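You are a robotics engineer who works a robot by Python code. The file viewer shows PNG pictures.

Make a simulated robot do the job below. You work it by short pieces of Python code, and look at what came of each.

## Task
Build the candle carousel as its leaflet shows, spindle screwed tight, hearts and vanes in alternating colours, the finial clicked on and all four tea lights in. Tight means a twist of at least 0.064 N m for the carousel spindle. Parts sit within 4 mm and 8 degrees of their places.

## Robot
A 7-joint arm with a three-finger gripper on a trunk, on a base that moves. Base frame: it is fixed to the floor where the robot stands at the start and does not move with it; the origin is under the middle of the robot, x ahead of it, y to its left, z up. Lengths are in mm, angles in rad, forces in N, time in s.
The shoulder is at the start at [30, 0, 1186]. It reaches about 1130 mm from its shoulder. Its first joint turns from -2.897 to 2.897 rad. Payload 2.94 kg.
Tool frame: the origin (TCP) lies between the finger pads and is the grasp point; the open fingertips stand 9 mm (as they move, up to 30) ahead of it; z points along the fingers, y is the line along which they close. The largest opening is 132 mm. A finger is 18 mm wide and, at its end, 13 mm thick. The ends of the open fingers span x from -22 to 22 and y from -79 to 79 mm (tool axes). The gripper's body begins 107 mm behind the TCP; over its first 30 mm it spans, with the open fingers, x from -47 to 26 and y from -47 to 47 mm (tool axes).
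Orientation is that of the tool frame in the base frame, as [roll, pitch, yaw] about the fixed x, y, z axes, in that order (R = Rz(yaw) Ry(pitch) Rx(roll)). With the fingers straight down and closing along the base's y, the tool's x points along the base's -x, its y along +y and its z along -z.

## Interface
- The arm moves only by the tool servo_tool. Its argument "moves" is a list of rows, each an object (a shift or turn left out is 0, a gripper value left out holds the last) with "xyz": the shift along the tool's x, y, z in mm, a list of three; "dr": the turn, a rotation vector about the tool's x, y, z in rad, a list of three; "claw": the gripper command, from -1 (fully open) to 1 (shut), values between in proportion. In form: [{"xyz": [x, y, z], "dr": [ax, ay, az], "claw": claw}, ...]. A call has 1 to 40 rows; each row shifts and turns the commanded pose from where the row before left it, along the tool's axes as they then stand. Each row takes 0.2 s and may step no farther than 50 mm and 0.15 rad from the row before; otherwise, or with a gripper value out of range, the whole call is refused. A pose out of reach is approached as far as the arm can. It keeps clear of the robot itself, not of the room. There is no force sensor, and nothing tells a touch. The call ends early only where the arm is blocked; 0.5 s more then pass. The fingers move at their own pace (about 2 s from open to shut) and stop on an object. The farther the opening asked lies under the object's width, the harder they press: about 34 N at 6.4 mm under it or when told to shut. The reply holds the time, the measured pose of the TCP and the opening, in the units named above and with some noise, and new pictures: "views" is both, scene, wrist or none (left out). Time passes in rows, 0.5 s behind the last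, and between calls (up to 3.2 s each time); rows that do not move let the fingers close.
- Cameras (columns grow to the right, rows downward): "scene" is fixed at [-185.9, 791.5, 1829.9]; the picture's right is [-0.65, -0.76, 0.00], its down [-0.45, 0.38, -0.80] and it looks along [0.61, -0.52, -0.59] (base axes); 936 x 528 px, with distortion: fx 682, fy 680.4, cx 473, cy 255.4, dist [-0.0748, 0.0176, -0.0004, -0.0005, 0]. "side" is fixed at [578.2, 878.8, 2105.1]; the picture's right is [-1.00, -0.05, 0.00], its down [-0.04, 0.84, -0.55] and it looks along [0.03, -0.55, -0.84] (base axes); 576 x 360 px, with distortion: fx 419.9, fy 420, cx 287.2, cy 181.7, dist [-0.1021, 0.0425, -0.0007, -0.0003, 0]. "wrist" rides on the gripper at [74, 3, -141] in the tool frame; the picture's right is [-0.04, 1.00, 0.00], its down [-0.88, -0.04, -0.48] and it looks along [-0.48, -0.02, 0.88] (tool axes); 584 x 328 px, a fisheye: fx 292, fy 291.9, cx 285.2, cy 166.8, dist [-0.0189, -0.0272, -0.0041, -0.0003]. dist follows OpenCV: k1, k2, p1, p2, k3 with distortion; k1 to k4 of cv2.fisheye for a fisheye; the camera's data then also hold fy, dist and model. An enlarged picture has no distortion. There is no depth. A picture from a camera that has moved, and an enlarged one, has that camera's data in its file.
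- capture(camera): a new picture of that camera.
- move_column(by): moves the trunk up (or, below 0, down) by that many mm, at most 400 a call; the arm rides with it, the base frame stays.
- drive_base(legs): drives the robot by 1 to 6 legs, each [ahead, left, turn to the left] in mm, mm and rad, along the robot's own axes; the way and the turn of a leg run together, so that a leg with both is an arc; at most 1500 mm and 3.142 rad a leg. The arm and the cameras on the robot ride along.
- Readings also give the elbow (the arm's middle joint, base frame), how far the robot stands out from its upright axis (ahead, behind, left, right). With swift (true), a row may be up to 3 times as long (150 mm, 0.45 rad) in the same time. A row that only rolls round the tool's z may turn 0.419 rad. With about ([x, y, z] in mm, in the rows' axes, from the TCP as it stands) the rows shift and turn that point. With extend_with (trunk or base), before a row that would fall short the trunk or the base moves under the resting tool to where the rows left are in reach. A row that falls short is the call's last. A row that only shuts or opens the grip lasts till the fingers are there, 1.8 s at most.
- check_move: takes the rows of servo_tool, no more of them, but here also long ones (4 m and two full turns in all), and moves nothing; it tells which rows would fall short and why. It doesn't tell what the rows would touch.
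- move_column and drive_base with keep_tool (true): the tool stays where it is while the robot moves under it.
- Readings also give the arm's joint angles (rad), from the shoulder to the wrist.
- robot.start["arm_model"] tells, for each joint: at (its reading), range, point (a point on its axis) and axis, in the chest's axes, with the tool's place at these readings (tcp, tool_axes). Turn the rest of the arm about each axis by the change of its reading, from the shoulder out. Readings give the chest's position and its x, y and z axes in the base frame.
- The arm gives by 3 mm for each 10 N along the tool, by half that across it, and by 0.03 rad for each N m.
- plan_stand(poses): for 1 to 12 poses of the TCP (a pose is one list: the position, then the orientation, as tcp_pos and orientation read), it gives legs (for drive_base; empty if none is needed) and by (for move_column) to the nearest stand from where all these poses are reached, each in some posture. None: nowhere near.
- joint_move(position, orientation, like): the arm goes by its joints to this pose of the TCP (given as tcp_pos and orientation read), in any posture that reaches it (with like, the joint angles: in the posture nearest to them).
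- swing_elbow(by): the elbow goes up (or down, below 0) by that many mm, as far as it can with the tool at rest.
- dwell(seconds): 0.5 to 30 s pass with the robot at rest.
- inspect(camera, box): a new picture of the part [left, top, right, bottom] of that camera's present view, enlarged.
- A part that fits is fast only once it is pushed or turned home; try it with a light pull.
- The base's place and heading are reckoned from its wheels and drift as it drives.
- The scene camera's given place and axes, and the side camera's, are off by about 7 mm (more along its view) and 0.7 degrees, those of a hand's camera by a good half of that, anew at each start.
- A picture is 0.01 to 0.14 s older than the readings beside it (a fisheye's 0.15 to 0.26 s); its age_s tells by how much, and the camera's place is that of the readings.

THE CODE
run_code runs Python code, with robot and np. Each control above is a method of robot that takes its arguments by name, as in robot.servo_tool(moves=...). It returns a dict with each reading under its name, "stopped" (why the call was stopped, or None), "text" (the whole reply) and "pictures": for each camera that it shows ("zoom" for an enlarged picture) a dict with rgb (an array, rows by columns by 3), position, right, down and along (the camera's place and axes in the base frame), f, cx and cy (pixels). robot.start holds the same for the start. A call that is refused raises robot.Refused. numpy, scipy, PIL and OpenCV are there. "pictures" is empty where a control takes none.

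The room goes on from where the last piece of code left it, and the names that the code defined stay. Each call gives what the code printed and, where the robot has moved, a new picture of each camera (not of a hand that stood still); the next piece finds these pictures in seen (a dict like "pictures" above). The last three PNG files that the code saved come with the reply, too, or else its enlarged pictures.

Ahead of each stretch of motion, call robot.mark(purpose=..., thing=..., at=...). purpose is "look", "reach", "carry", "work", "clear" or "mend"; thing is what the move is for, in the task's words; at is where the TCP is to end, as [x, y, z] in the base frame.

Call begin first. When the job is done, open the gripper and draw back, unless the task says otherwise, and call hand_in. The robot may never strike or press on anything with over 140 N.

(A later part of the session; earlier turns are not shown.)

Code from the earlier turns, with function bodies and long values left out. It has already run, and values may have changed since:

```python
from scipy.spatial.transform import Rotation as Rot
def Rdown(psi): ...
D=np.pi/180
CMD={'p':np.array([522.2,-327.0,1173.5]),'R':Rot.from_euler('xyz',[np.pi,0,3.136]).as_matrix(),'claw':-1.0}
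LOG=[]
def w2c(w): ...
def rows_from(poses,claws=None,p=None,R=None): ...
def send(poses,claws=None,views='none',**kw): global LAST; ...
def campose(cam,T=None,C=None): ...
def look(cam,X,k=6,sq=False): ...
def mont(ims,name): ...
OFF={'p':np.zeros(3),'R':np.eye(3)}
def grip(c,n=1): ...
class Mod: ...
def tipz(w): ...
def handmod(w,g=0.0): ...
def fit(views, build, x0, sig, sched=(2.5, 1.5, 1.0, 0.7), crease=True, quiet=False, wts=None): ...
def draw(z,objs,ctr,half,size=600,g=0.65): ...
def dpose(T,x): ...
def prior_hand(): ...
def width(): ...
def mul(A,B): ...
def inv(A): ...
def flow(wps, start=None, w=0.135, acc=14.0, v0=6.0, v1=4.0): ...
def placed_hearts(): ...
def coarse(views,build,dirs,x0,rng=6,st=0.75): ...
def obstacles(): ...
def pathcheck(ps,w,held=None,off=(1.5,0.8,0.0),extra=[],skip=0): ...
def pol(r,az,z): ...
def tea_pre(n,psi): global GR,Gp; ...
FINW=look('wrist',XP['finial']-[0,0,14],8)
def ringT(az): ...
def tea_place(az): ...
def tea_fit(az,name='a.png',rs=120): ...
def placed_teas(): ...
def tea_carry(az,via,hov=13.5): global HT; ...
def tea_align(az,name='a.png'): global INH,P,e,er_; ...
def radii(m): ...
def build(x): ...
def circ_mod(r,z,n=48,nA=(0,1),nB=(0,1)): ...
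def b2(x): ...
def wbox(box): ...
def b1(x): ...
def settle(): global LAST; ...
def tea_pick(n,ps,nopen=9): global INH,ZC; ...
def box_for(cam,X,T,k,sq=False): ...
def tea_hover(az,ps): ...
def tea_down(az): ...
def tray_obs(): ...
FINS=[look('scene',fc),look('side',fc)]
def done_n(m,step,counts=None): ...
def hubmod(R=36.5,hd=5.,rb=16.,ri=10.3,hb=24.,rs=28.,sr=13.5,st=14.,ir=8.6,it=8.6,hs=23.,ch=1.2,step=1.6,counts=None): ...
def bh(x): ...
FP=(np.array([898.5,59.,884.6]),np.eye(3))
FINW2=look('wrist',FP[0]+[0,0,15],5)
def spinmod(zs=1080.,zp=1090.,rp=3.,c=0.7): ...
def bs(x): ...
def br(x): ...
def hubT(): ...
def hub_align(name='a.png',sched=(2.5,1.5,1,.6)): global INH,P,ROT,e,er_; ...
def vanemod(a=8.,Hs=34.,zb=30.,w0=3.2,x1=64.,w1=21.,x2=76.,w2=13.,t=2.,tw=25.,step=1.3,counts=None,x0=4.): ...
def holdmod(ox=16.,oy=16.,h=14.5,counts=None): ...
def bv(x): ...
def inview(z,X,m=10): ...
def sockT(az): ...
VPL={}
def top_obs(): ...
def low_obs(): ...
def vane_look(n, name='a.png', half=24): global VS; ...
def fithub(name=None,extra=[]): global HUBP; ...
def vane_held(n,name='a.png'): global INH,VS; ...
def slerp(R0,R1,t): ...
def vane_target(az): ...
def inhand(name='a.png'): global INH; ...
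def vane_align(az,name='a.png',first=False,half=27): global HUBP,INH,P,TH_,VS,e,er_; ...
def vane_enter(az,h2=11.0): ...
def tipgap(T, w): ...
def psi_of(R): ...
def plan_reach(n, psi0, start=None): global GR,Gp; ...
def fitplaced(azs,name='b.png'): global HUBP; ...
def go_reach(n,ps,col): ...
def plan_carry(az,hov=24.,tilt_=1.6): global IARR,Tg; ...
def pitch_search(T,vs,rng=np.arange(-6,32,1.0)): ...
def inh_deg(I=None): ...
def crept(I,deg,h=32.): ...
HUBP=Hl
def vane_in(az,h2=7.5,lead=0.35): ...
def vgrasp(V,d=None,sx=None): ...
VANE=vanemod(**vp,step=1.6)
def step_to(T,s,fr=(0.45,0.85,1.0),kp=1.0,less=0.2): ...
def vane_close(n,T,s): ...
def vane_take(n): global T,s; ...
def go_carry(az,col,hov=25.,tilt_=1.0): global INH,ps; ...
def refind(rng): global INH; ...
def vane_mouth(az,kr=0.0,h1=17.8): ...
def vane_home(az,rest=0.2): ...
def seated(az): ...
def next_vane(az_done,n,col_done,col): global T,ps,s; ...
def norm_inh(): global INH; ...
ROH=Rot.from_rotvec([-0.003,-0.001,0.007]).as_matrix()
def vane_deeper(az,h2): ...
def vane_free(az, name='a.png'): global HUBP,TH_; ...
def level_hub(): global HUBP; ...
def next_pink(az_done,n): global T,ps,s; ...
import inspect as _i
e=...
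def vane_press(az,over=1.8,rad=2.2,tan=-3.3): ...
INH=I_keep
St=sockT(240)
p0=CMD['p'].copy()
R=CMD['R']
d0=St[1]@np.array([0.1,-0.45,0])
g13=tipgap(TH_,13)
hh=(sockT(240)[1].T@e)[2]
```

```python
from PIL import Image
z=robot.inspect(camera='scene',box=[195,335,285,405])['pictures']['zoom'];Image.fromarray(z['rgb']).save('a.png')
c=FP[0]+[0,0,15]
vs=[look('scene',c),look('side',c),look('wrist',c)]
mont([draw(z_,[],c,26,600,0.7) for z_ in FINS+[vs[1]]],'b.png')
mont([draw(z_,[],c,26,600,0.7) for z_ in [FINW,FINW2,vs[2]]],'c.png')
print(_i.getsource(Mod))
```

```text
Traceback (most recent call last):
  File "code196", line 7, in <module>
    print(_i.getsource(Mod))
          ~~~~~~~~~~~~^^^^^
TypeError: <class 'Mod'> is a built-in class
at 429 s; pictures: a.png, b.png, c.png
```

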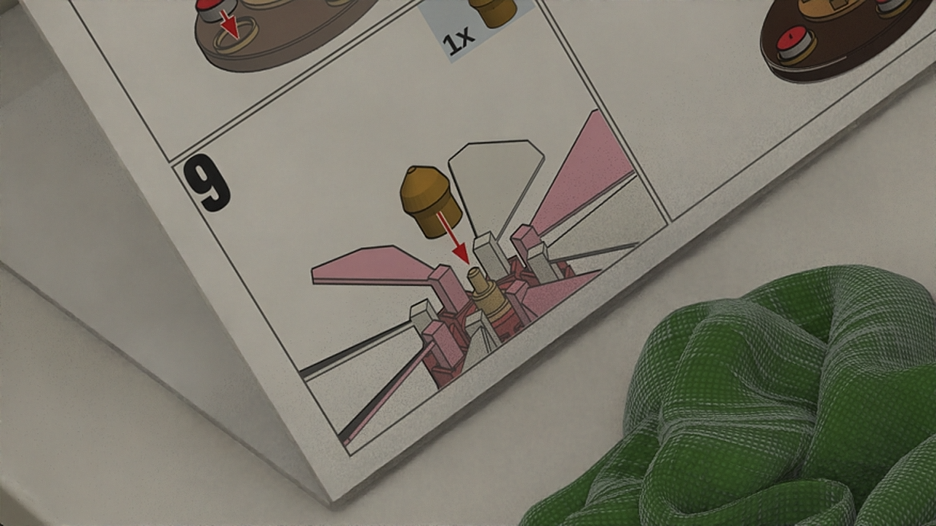

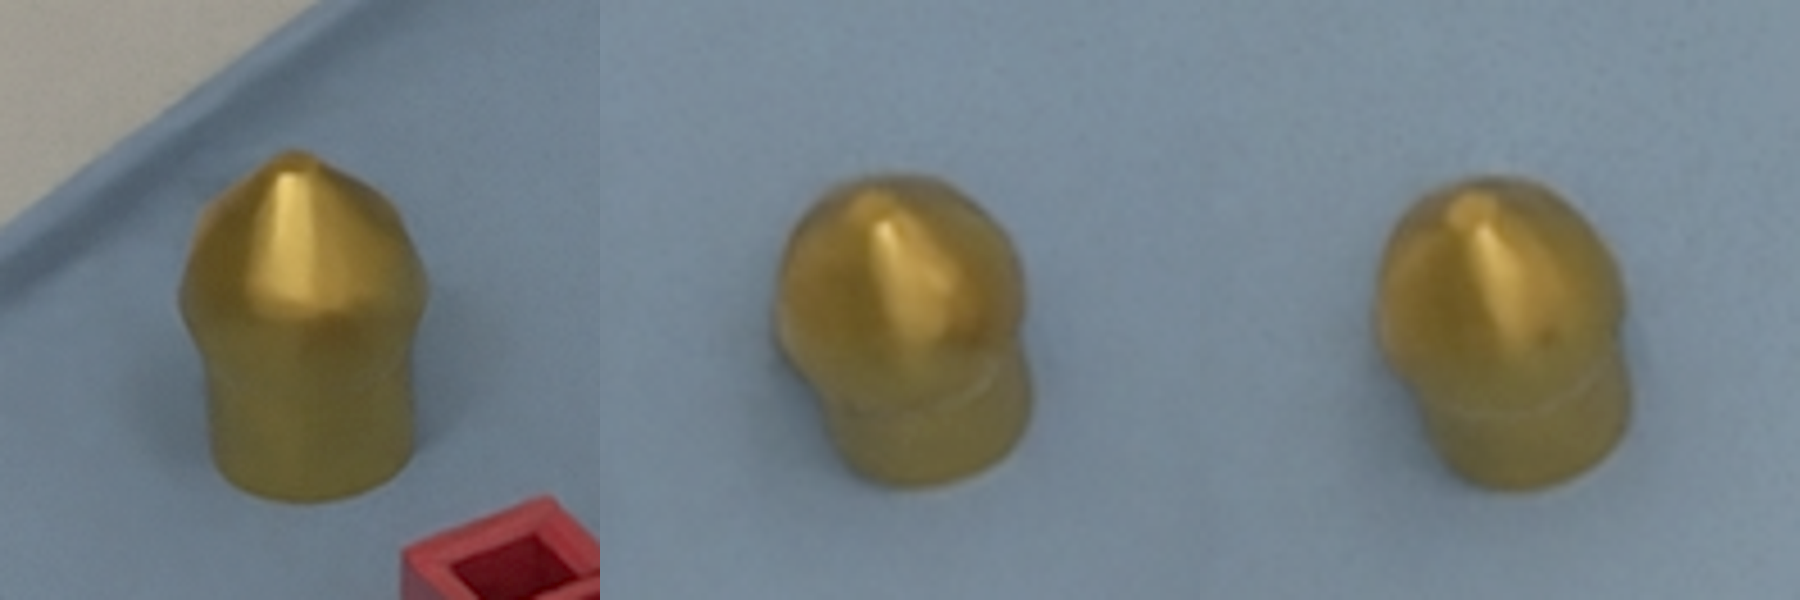

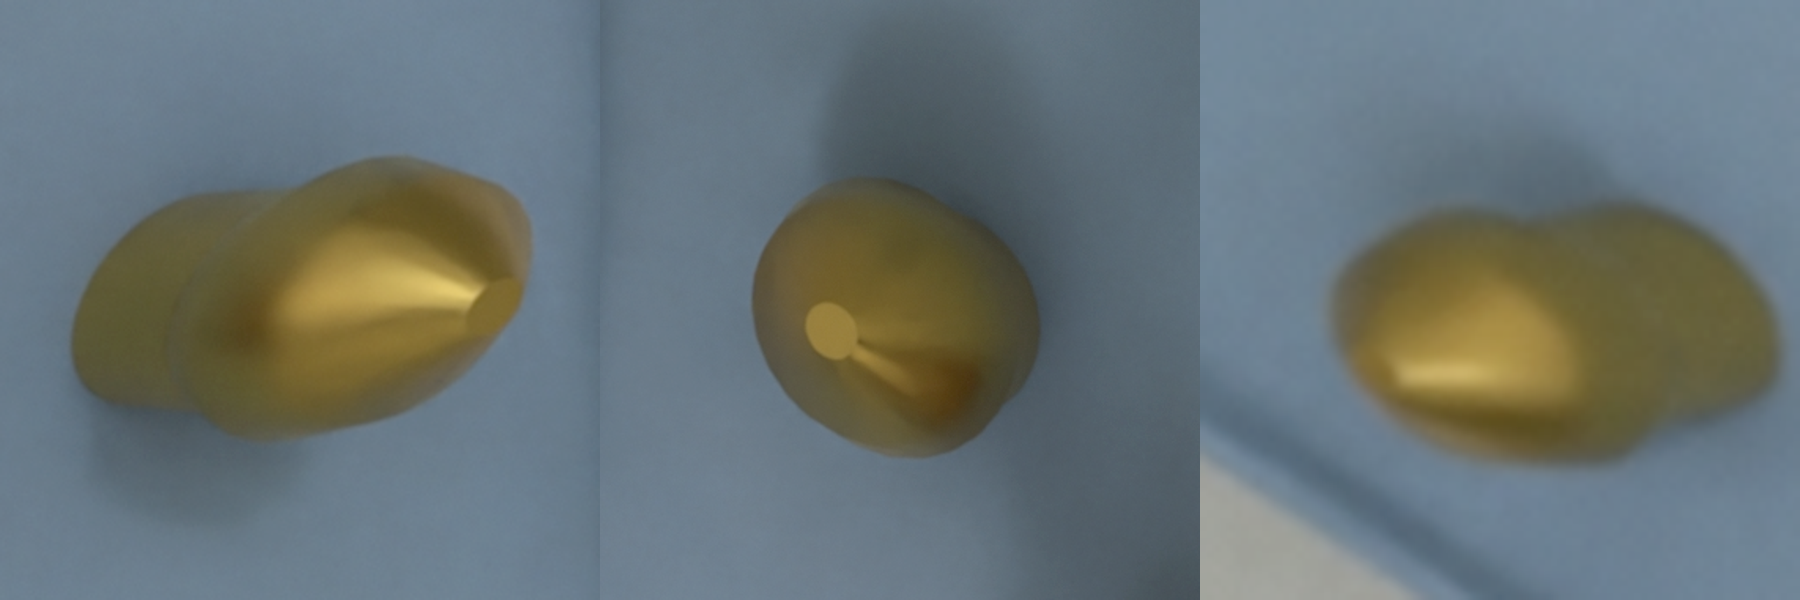

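```python
def lathe(prof,n=36,counts=None,step=1.2):
    # prof: (r,z) from bottom to top
    m=Mod();a=np.arange(n+1)*2*np.pi/n;am=(a[:-1]+a[1:])/2;U=np.c_[np.cos(a),np.sin(a),0*a];Um=np.c_[np.cos(am),np.sin(am),0*am];Z=np.array([0,0,1.]);c=np.cos(np.pi/n)
    Ns=[np.tile(-Z,(n,1))]
    for (r0,z0),(r1,z1) in zip(prof[:-1],prof[1:]):
        N=Um*(z1-z0)+Z*(r0-r1)*c;N/=np.linalg.norm(N,axis=1)[:,None];Ns.append(N)
        m.S.append((np.vstack([N,Z,-Z]),np.r_[(N*(U[:-1]*r0+Z*z0)).sum(1),z1,-z0]))
        for k in range(n): m.E.append((U[k]*r0+Z*z0,U[k]*r1+Z*z1,N[k-1],N[k]))
    Ns.append(np.tile(Z,(n,1)))
    for i,(r,z) in enumerate(prof):
        for k in range(n): m.E.append((U[k]*r+Z*z,U[k+1]*r+Z*z,Ns[i][k],Ns[i+1][k]))
    return done_n(m,step,counts)
def fprof(x): return [(8.8+x[0],0),(8.8+x[0],10+x[1]),(10.7+x[2],16.5+x[3]),(8.2+x[4],23+x[5]),(2+x[6],30+x[7])]
F0=lathe(fprof(np.zeros(8)));cn=F0.counts
views_=[FINS[0],FINS[1],vs[1],FINW,FINW2];c=FP[0]+[0,0,15]
# first each picture's own offset, then the shape with these free
offs=[]
for z in views_:
    Rc=campose(z['cam'],z['T'])[1];dirs=[Rc[:,0],Rc[:,1]]
    b=lambda x:([(F0,(FP[0]+x[:3],np.eye(3)),1)],None)
    x=coarse([z],b,dirs,np.zeros(3),rng=4.5);x=fit([z],b,x,[1,1,1],(2,1.2),quiet=True);offs.append(x);print(z['cam'],x)
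mont([draw(z_,[(F0,(FP[0]+o,np.eye(3)),1)],c,22,400,0.7) for z_,o in zip(views_,offs)],'a.png')
```

```text
coarse 4.67 (np.float64(0.75), np.float64(0.0))
scene [-0.1   0.08  0.08]
  coarse 4.78 (np.float64(-0.75), np.float64(-1.5))
side [ 0.39 -0.21  0.13]
  coarse 4.75 (np.float64(-0.75), np.float64(-1.5))
side [ 0.53  0.11 -0.03]
  coarse 4.2 (np.float64(1.5), np.float64(0.0))
wrist [ 0.43 -0.32  1.05]
  coarse 3.66 (np.float64(-0.75), np.float64(2.25))
wrist [-0.64  1.51  1.72]
at 429 s; pictures: a.png
```

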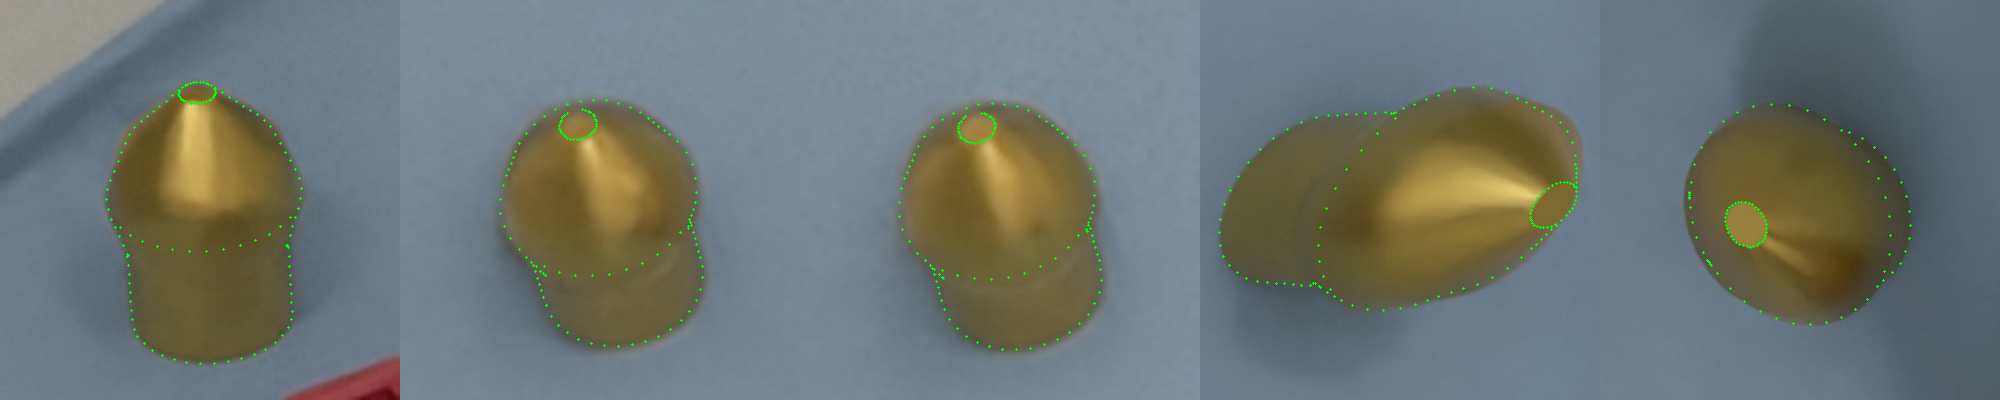

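```python
def fprof(x): return [(8.9+x[0],0),(8.9+x[0],11+x[1]),(10.8+x[2],17+x[3]),(8.8+x[4],23+x[5]),(2+x[6],30+x[7])]
cn=lathe(fprof(np.zeros(8))).counts
W1,W2=dict(FINW),dict(FINW2)
for z,o in zip((W1,W2),offs[3:]): z['T']=(z['T'][0]-o,z['T'][1])
views_=[FINS[0],FINS[1],vs[1],W1,W2];xs=np.zeros(11)
for it in range(3):
    b=lambda x:([(lathe(fprof(x[:8]),counts=cn),(FP[0]+x[8:11],np.eye(3)),1)],None)
    xs=fit(views_,b,xs,[.5,1.5,.5,1.5,.7,1.5,.4,.5,1,1,.3],(1.2,.7),crease=False)
    FIN=lathe(fprof(xs[:8]));FPP=(FP[0]+xs[8:11],np.eye(3))
    for z in (W1,W2):
        x=fit([z],lambda x:([(FIN,(FPP[0]+x,np.eye(3)),1)],None),np.zeros(3),[1,1,1],(1,.6),quiet=True);z['T']=(z['T'][0]-x,z['T'][1])
print(np.round(fprof(xs[:8]),2),FPP[0])
mont([draw(z_,[(FIN,FPP,1)],c,22,400,0.7) for z_ in views_],'a.png')
```

```text
fit [ 0.07 -1.31  0.03 -1.08  0.04 -0.23 -0.16 -0.17  0.15 -0.    0.02] sd [0.06 0.61 0.06 0.33 0.17 0.32 0.32 0.31 0.07 0.05 0.15] sc/0:85/86 si/0:64/71 si/0:53/71 wr/0:79/83 wr/0:56/58
  fit [ 0.08 -1.52  0.04 -1.21  0.06 -0.3  -0.22 -0.18  0.21 -0.01  0.01] sd [0.06 0.64 0.06 0.34 0.16 0.31 0.32 0.31 0.07 0.04 0.14] sc/0:84/86 si/0:67/71 si/0:57/71 wr/0:80/82 wr/0:58/58
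  fit [ 0.09 -1.7   0.04 -1.21  0.08 -0.35 -0.26 -0.16  0.25 -0.03 -0.02] sd [0.06 0.66 0.06 0.34 0.15 0.31 0.32 0.32 0.07 0.04 0.14] sc/0:86/86 si/0:68/71 si/0:61/71 wr/0:81/83 wr/0:57/59
[[ 8.99  0.  ]
 [ 8.99  9.3 ]
 [10.84 15.79]
 [ 8.88 22.65]
 [ 1.74 29.84]] [898.75  58.97 884.58]
at 429 s; pictures: a.png
```

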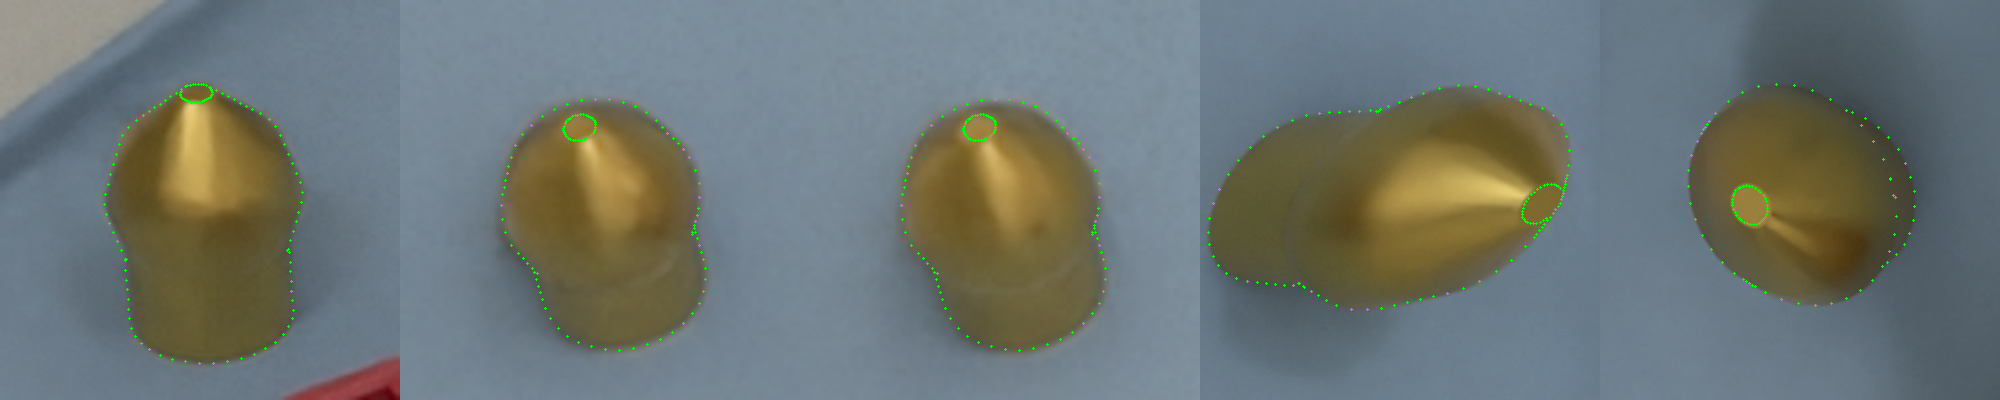

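```python
level_hub()
for cp,cR,p_,R_,r_ in LOG:
    if cp[0]>850: print(cp,p_-cp,1000*Rot.from_matrix(R_@cR.T).as_rotvec(),round(psi_of(cR)),r_['joint angles'])
PSF=320.;RF=Rdown(PSF*D);WF=34.;ZT=9.5    # fingertips 9.5 mm above the finial's base
OFN=np.array([3.5,-1.0,-1.0]);RCF=ROH.T@RF
GF=FPP[0]+[0,0,ZT+tipz(21.3)];pre=GF-OFN+[0,0,21]
p0,R0c=CMD['p'].copy(),CMD['R'].copy()
a=np.array([p0[0],p0[1],1143.]);b=pre+[0,0,45];u=(b-a)*[1,1,0];L=np.linalg.norm(u);u/=L
m1=a+u*175+[0,0,0];f=lambda t:Rdown((240+(PSF-240)*t)*D)
ps=flow([(a,R0c,18,20),(m1,f(0.6),75,44),(b,RCF,40,46),(pre,RCF,0,16)],w=0.14)
ws=[12.9]*2+[WF]*(len(ps)-2)
print(np.array([np.r_[p,psi_of(R)] for p,R in ps]))
print(pathcheck(ps,ws,extra=placed_hearts()+placed_teas()+[('fin',FIN,FPP)]+top_obs(),off=(3.4,-1.2,-1.0)))
print(robot.check_move(moves=rows_from(ps+[(GF-OFN,RCF)],None))['text'])
```

```text
[ 927.  -68. 1120.] [0.1 1.2 3.1] [ 3.   -0.59  2.8 ] -90 [0.087, 0.693, 0.15, 1.021, 0.003, 1.272, -1.667]
[ 911.47  -48.58 1030.06] [0.43 2.28 0.74] [ 2.93 -0.68 -6.29] -90 [0.059, 0.672, 0.253, 1.14, 0.002, 1.07, -1.628]
[ 912.77  -49.58 1030.06] [0.13 1.48 0.24] [ 2.95  1.32 -6.29] -90 [0.061, 0.679, 0.248, 1.129, 0.0, 1.079, -1.63]
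[ 912.77  -49.58 1030.06] [0.13 1.58 0.24] [ 2.95  1.32 -6.29] -90 [0.061, 0.679, 0.248, 1.131, 0.0, 1.077, -1.63]
[ 857.28 -330.05  980.98] [ 4.92  2.25 -0.18] [0.84 6.53 2.85] 103 [0.332, 0.482, 0.379, 1.15, -0.396, 0.949, 1.203]
[ 857.13 -330.35  943.61] [ 2.57  3.55 -1.01] [-0.58  5.45  3.92] 103 [0.332, 0.499, 0.412, 1.166, -0.419, 0.885, 1.239]
[ 897.54 -223.97  955.5 ] [3.66 3.27 0.6 ] [5.25 3.36 2.91] -77 [0.295, 0.675, 0.279, 0.963, 0.003, 1.216, -2.101]
[ 898.58 -224.51  922.83] [ 4.02  3.21 -0.43] [-0.3  -2.46  5.16] -77 [0.293, 0.691, 0.305, 0.976, 0.0, 1.157, -2.1]
[[ 619.83  239.8  1130.47 -120.19]
 [ 628.59  234.09 1142.29 -120.19]
 [ 636.83  228.7  1143.   -114.6 ]
 [ 653.45  217.85 1143.   -109.13]
 [ 677.26  202.31 1143.   -101.31]
 [ 701.18  186.69 1143.    -93.44]
 [ 726.68  170.04 1141.09  -85.59]
 [ 750.91  154.22 1134.5   -77.73]
 [ 774.13  139.06 1122.81  -70.45]
 [ 802.12  120.79 1099.74  -63.45]
 [ 829.17  103.12 1068.25  -56.6 ]
 [ 855.23   86.11 1037.23  -50.21]
 [ 874.62   73.45 1014.05  -44.76]
 [ 885.16   66.57  998.88  -40.4 ]
 [ 891.72   62.28  985.31  -40.4 ]
 [ 895.14   60.05  970.23  -40.4 ]
 [ 895.25   59.97  954.53  -40.4 ]
 [ 895.25   59.97  944.59  -40.4 ]]
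  clearance {'rotor': (23.6, 0), 'spindle': (4.2, 0), 'hub': (24.9, 0), 'spin2': (4.8, 0), 'v285': (8.6, 0), 'v375': (20.7, 0), 'v195': (9.5, 0), 'v105': (11.7, 0), 'v60': (24.5, 0), 'v150': (9.7, 0), 'v330': (9.3, 0), 'v240': (9.9, 0), 'fin': (8.0, 17)} rows 18
4.2
every row is in reach
at 429 s; pictures: scene, wrist, side
```

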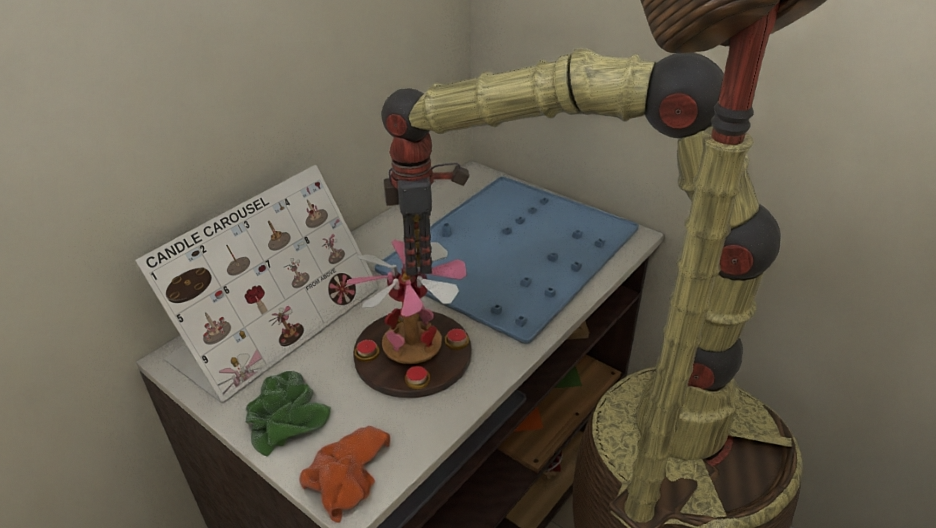

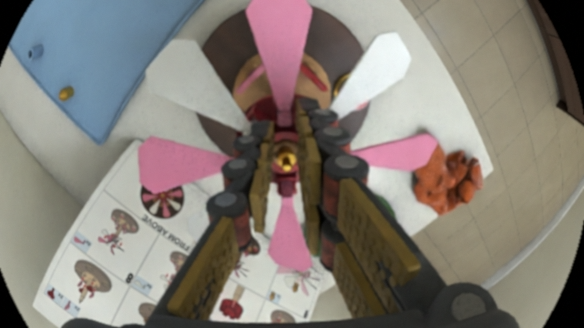

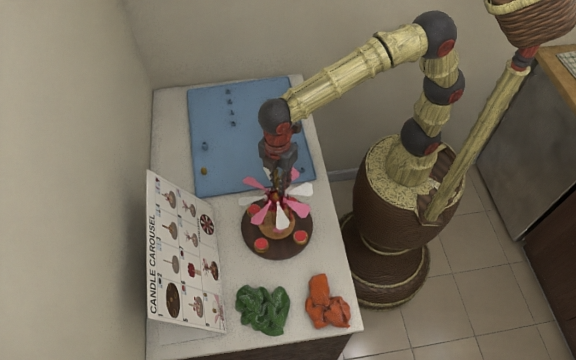

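```python
OFN=np.array([2.8,0.3,-0.4]);pre=GF-OFN+[0,0,20];b=pre+[0,0,45]
ps=flow([(a,R0c,18,20),(m1,f(0.6),75,44),(b,RCF,40,46),(pre,RCF,0,16)],w=0.14)
robot.mark(purpose='reach',thing='finial',at=list(GF))
send(ps,[None]*3+[w2c(WF)]*(len(ps)-3));settle()
def fin_look(name='a.png'):
    c=FPP[0]+[0,0,15];T0_=prior_hand();hm=handmod(width(),0.8);vs=[look('wrist',c,3),look('scene',c),look('side',c)]
    def build(x):
        T=dpose(T0_,x[:6]);return [(FIN,FPP,1),(hm,T,0)],T
    x=coarse(vs[:1],build,np.eye(6)[:2],np.zeros(6),rng=5.25);x=fit(vs[:1],build,x,[1.5,1.5,1.0,3,3,3],(2,1.2,.7),crease=False);objs,T=build(x)
    OFF['p']=T[0]-CMD['p'];OFF['R']=T[1]@CMD['R'].T;s=T[1].T@(FPP[0]+[0,0,16]-T[0])
    print('  off',OFF['p'],1000*Rot.from_matrix(OFF['R']).as_rotvec(),'| bulge in tool',s,'tip',round(tipz(width()),1),'tool z',1000*T[1][:2,2])
    hv=handmod(width()).done(2.0)
    mont([draw(z_,objs[:-1]+[(hv,T,1)],c+[0,0,8],34,640) for z_ in vs],name);return T,s
fitplaced(list(VPL),'b.png');T,s=fin_look()
```

```text
t 432.6 cmd [895.95  58.67 942.99] err [ 3.15  0.93 -2.59] rot err mrad [3.5  2.68 8.12] w 34.1 q [-0.09  0.58  0.33  1.09  0.01  1.14 -2.37]  
  hub [ 633.62  257.7  1046.39] yaw 14.73 axis [ 2.56 -0.83]
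  vane 285 [-0.62 -0.64  0.08] deg [-0.89  3.    0.3 ]
  vane 375 [-0.58 -0.03 -0.42] deg [-0.25  2.73 -0.04]
  vane 195 [-0.22  0.23 -1.04] deg [-0.68  1.75 -0.66]
  vane 105 [-0.61  0.01 -0.66] deg [-0.07  2.79  0.12]
  vane 60 [-0.46 -0.52 -0.7 ] deg [-0.4   2.83  0.13]
  vane 150 [-0.93 -0.2  -0.43] deg [-0.8   3.16  0.02]
  vane 330 [-0.44 -0.16 -0.77] deg [-0.93  2.55 -0.  ]
  vane 240 [-0.47 -0.67 -0.55] deg [-1.12  2.29 -0.11]
  coarse 4.44 (np.float64(-1.5), np.float64(-1.5))
  fit [-1.41 -1.64 -0.18 -0.11  0.19  0.  ] sd [0.25 0.24 0.66 2.91 2.91 3.  ] wr/0:57/59
  off [ 2.65 -0.64 -3.28] [3.06 3.62 7.94] | bulge in tool [-0.2  -0.75 39.13] tip 29.2 tool z [-4.64  6.04]
at 433 s; pictures: scene, wrist, side, b.png, a.png
```

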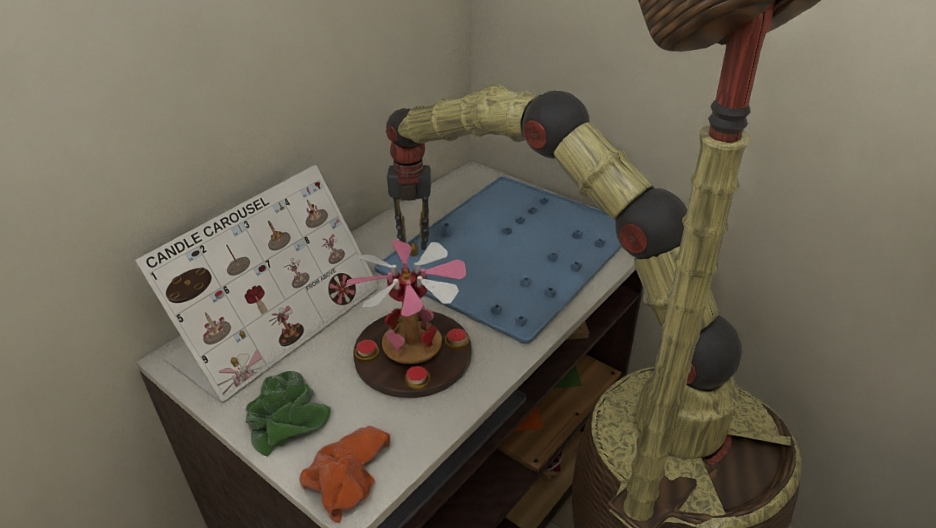

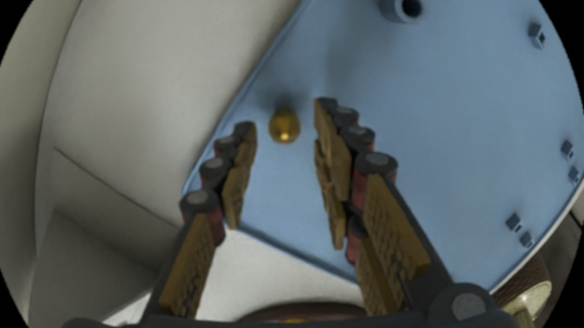

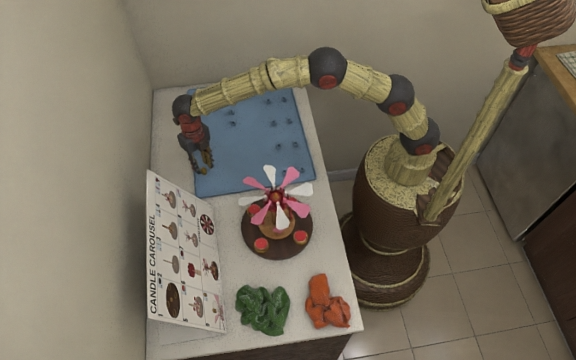

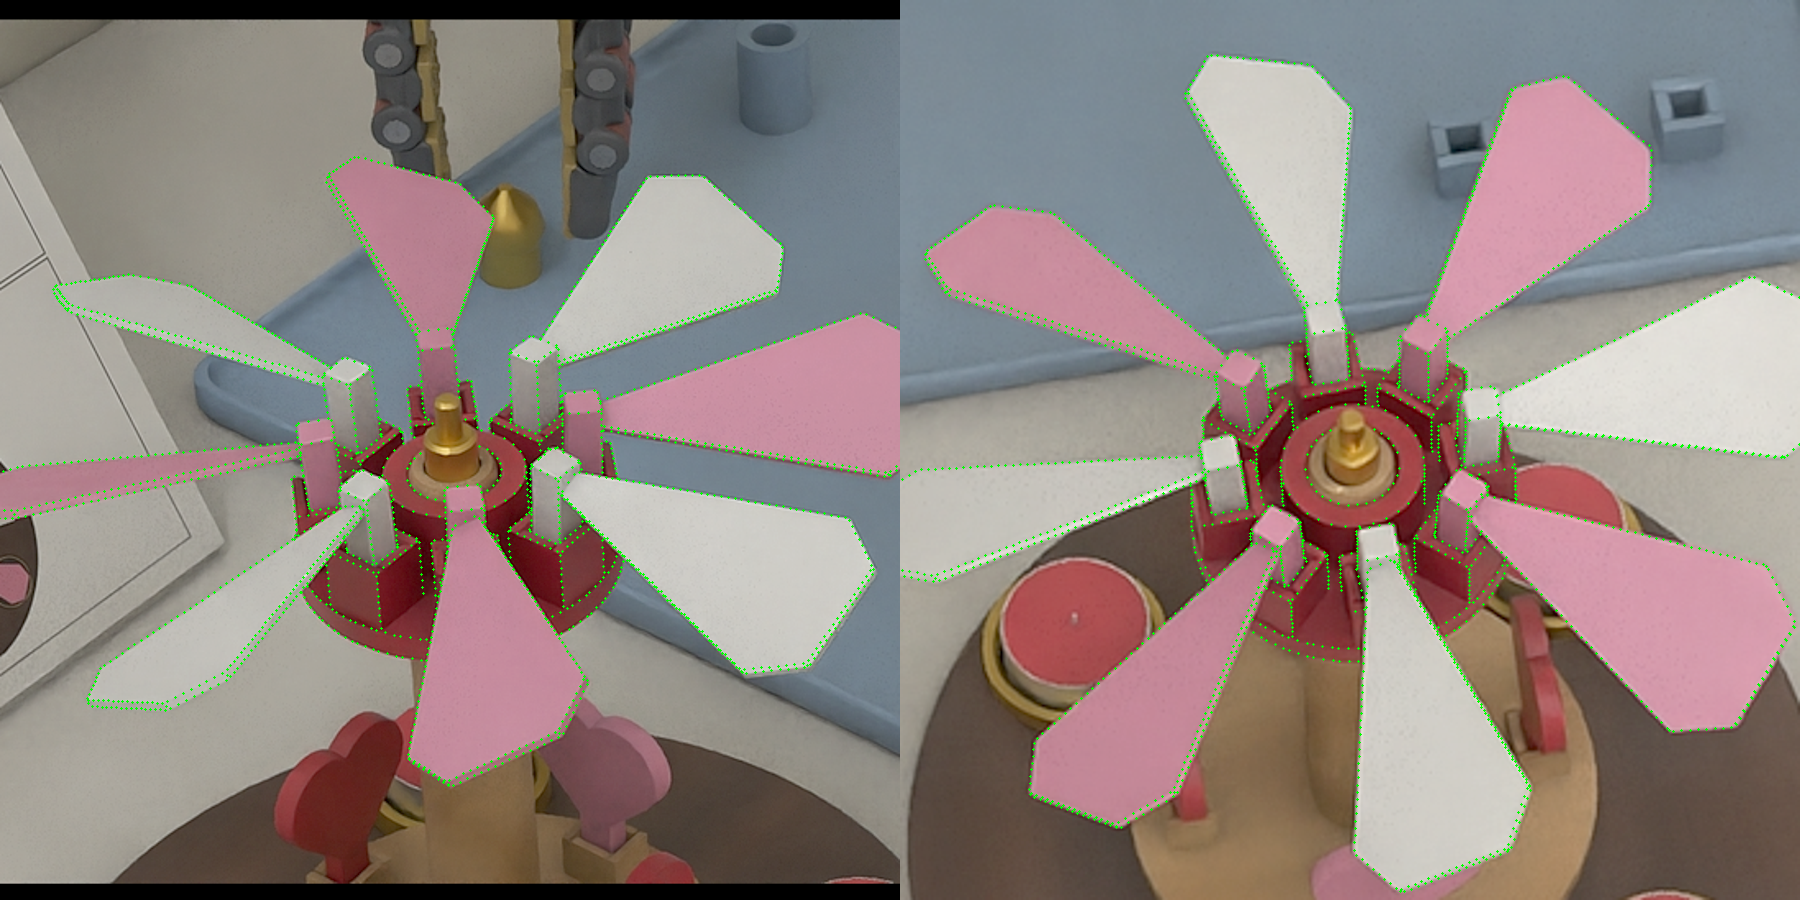

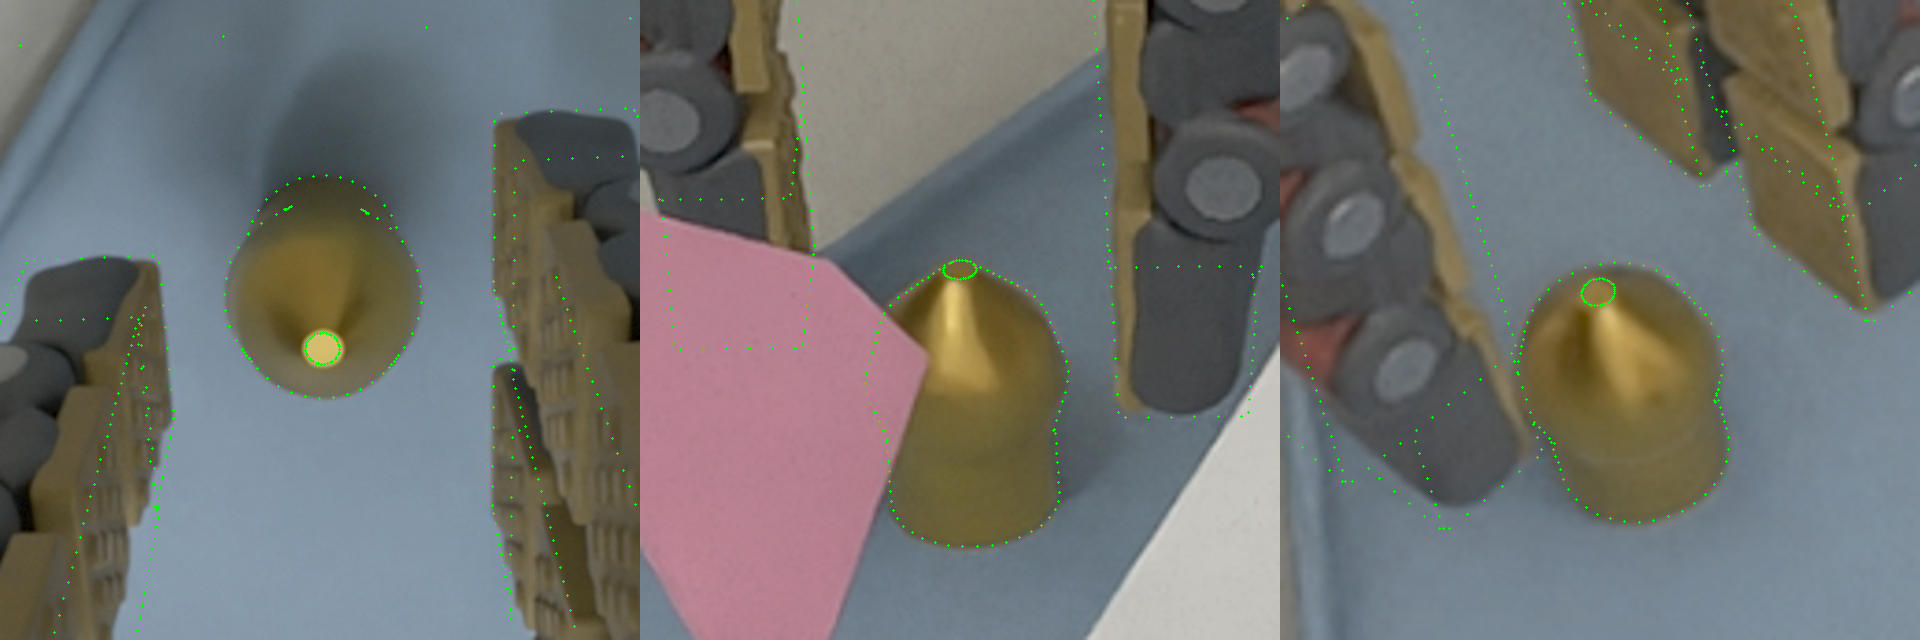

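```python
tgt=np.array([0,0.0,tipz(21.3)-6.8]);d=T[1]@(s-tgt);p0=CMD['p'].copy();R=CMD['R']
send([(p0+d*f,R) for f in (0.4,0.8,1.0)]);settle();T,s=fin_look()
def fin_held(name='b.png'):
    global INH
    c=FPP[0]+[0,0,15];T0_=prior_hand();hm=handmod(width(),0.6);vs=[look('wrist',c,3),look('scene',c),look('side',c)];F0_=(FPP[0]+[0,0,16],np.eye(3));dn=(np.array([0,0,-16.]),np.eye(3))
    def build(x):
        T=dpose(T0_,x[:6]);return [(FIN,mul(dpose(F0_,x[6:12]),dn),1),(hm,T,0),(VANE,VPL[330],0)],T
    x=np.zeros(12);x[:3]=OFF['p']+CMD['p']-T0_[0]
    x=fit(vs,build,x,[1,1,.7,3,3,3,1,1,.3,30,30,1],(2.5,1.5,1,.6),crease=False);objs,T=build(x);INH=mul(inv(T),objs[0][1])
    OFF['p']=T[0]-CMD['p'];OFF['R']=T[1]@CMD['R'].T
    print('  bulge in tool',INH[0]+INH[1]@[0,0,16],'axis in tool',1000*INH[1][:,2],'w',width())
    mont([draw(z_,objs,c,24,640) for z_ in vs],name)
if np.abs(s-tgt).max()<1.5:
    grip(w2c(14.5));settle();fin_held()
```

```text
t 434.0 cmd [896.2   59.48 925.57] err [ 3.4   1.02 -1.37] rot err mrad [3.5  2.68 8.12] w 34.1 q [-0.09  0.59  0.35  1.09  0.01  1.11 -2.37]  
  coarse 4.37 (np.float64(-0.75), np.float64(-3.0))
  fit [-0.62 -2.5  -0.79  0.4   0.26 -0.  ] sd [0.24 0.22 0.65 2.92 2.93 3.  ] wr/0:54/59
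  off [ 2.78 -1.5  -1.53] [3.22 2.85 8.58] | bulge in tool [-0.65 -0.56 23.46] tip 29.2 tool z [-3.88  6.2 ]
at 435 s; pictures: scene, wrist, side, a.png
```

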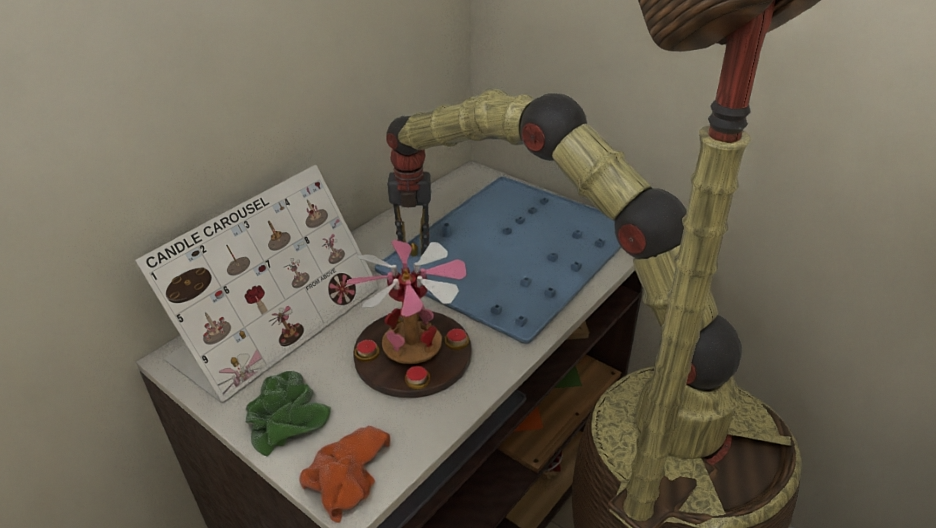

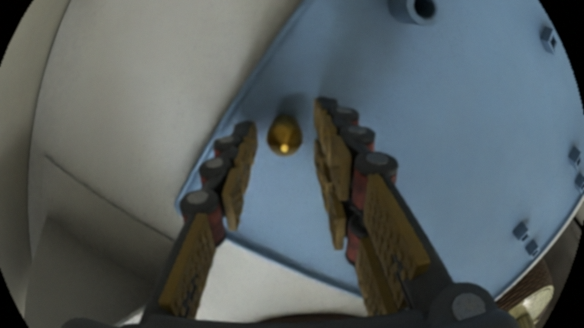

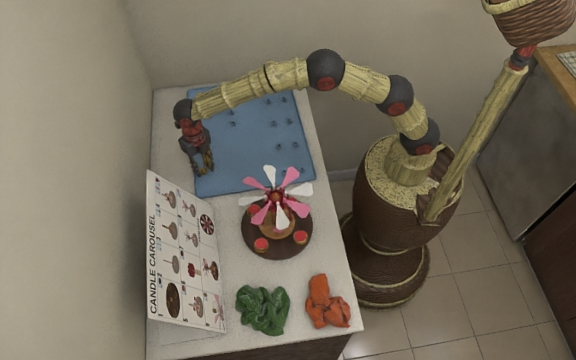

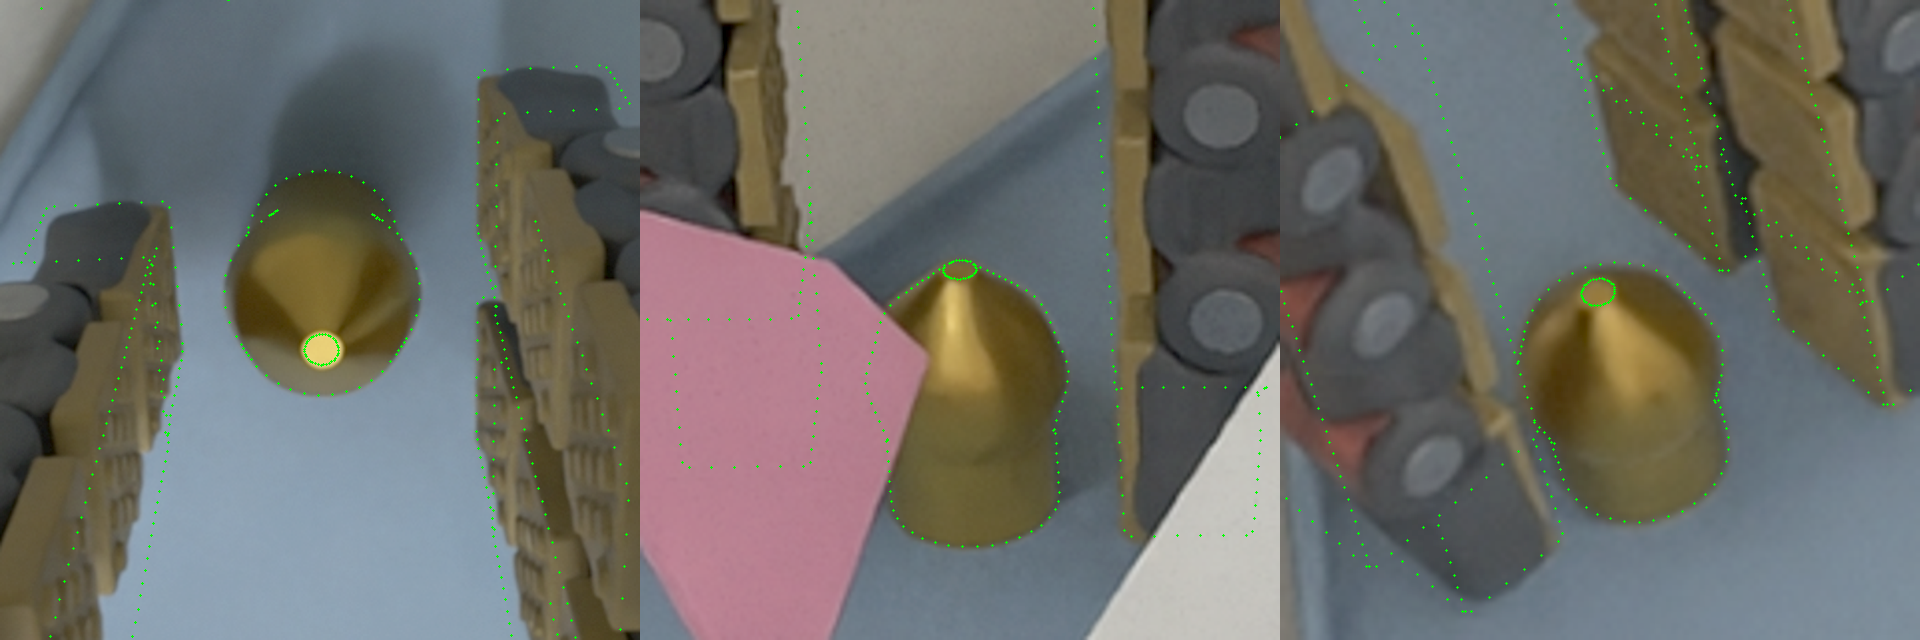

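```python
d=T[1]@((s-tgt)*[0.7,0.5,1.0]);p=CMD['p']+d;R=CMD['R']
send([(p,R),(p,R)],[None,w2c(14.5)]);settle();fin_held()
```

```text
t 436.5 cmd [896.03  60.   923.82] err [ 3.57  2.3  -3.22] rot err mrad [0.82 7.55 9.15] w 20.5 q [-0.09  0.59  0.35  1.09  0.01  1.11 -2.36]  
  fit [-0.34 -2.07  0.89  0.36  0.01 -0.02 -0.04  0.41 -0.05 -3.86 -5.92  0.  ] sd [0.29 0.29 0.57 2.96 2.96 3.   0.19 0.21 0.2  9.53 9.67 1.  ] wr/0:62/63 sc/0:43/48 si/0:40/42
  bulge in tool [-0.13  0.13 21.6 ] axis in tool [ -15.65    3.25 -999.87] w 20.5
at 437 s; pictures: scene, wrist, side, b.png
```

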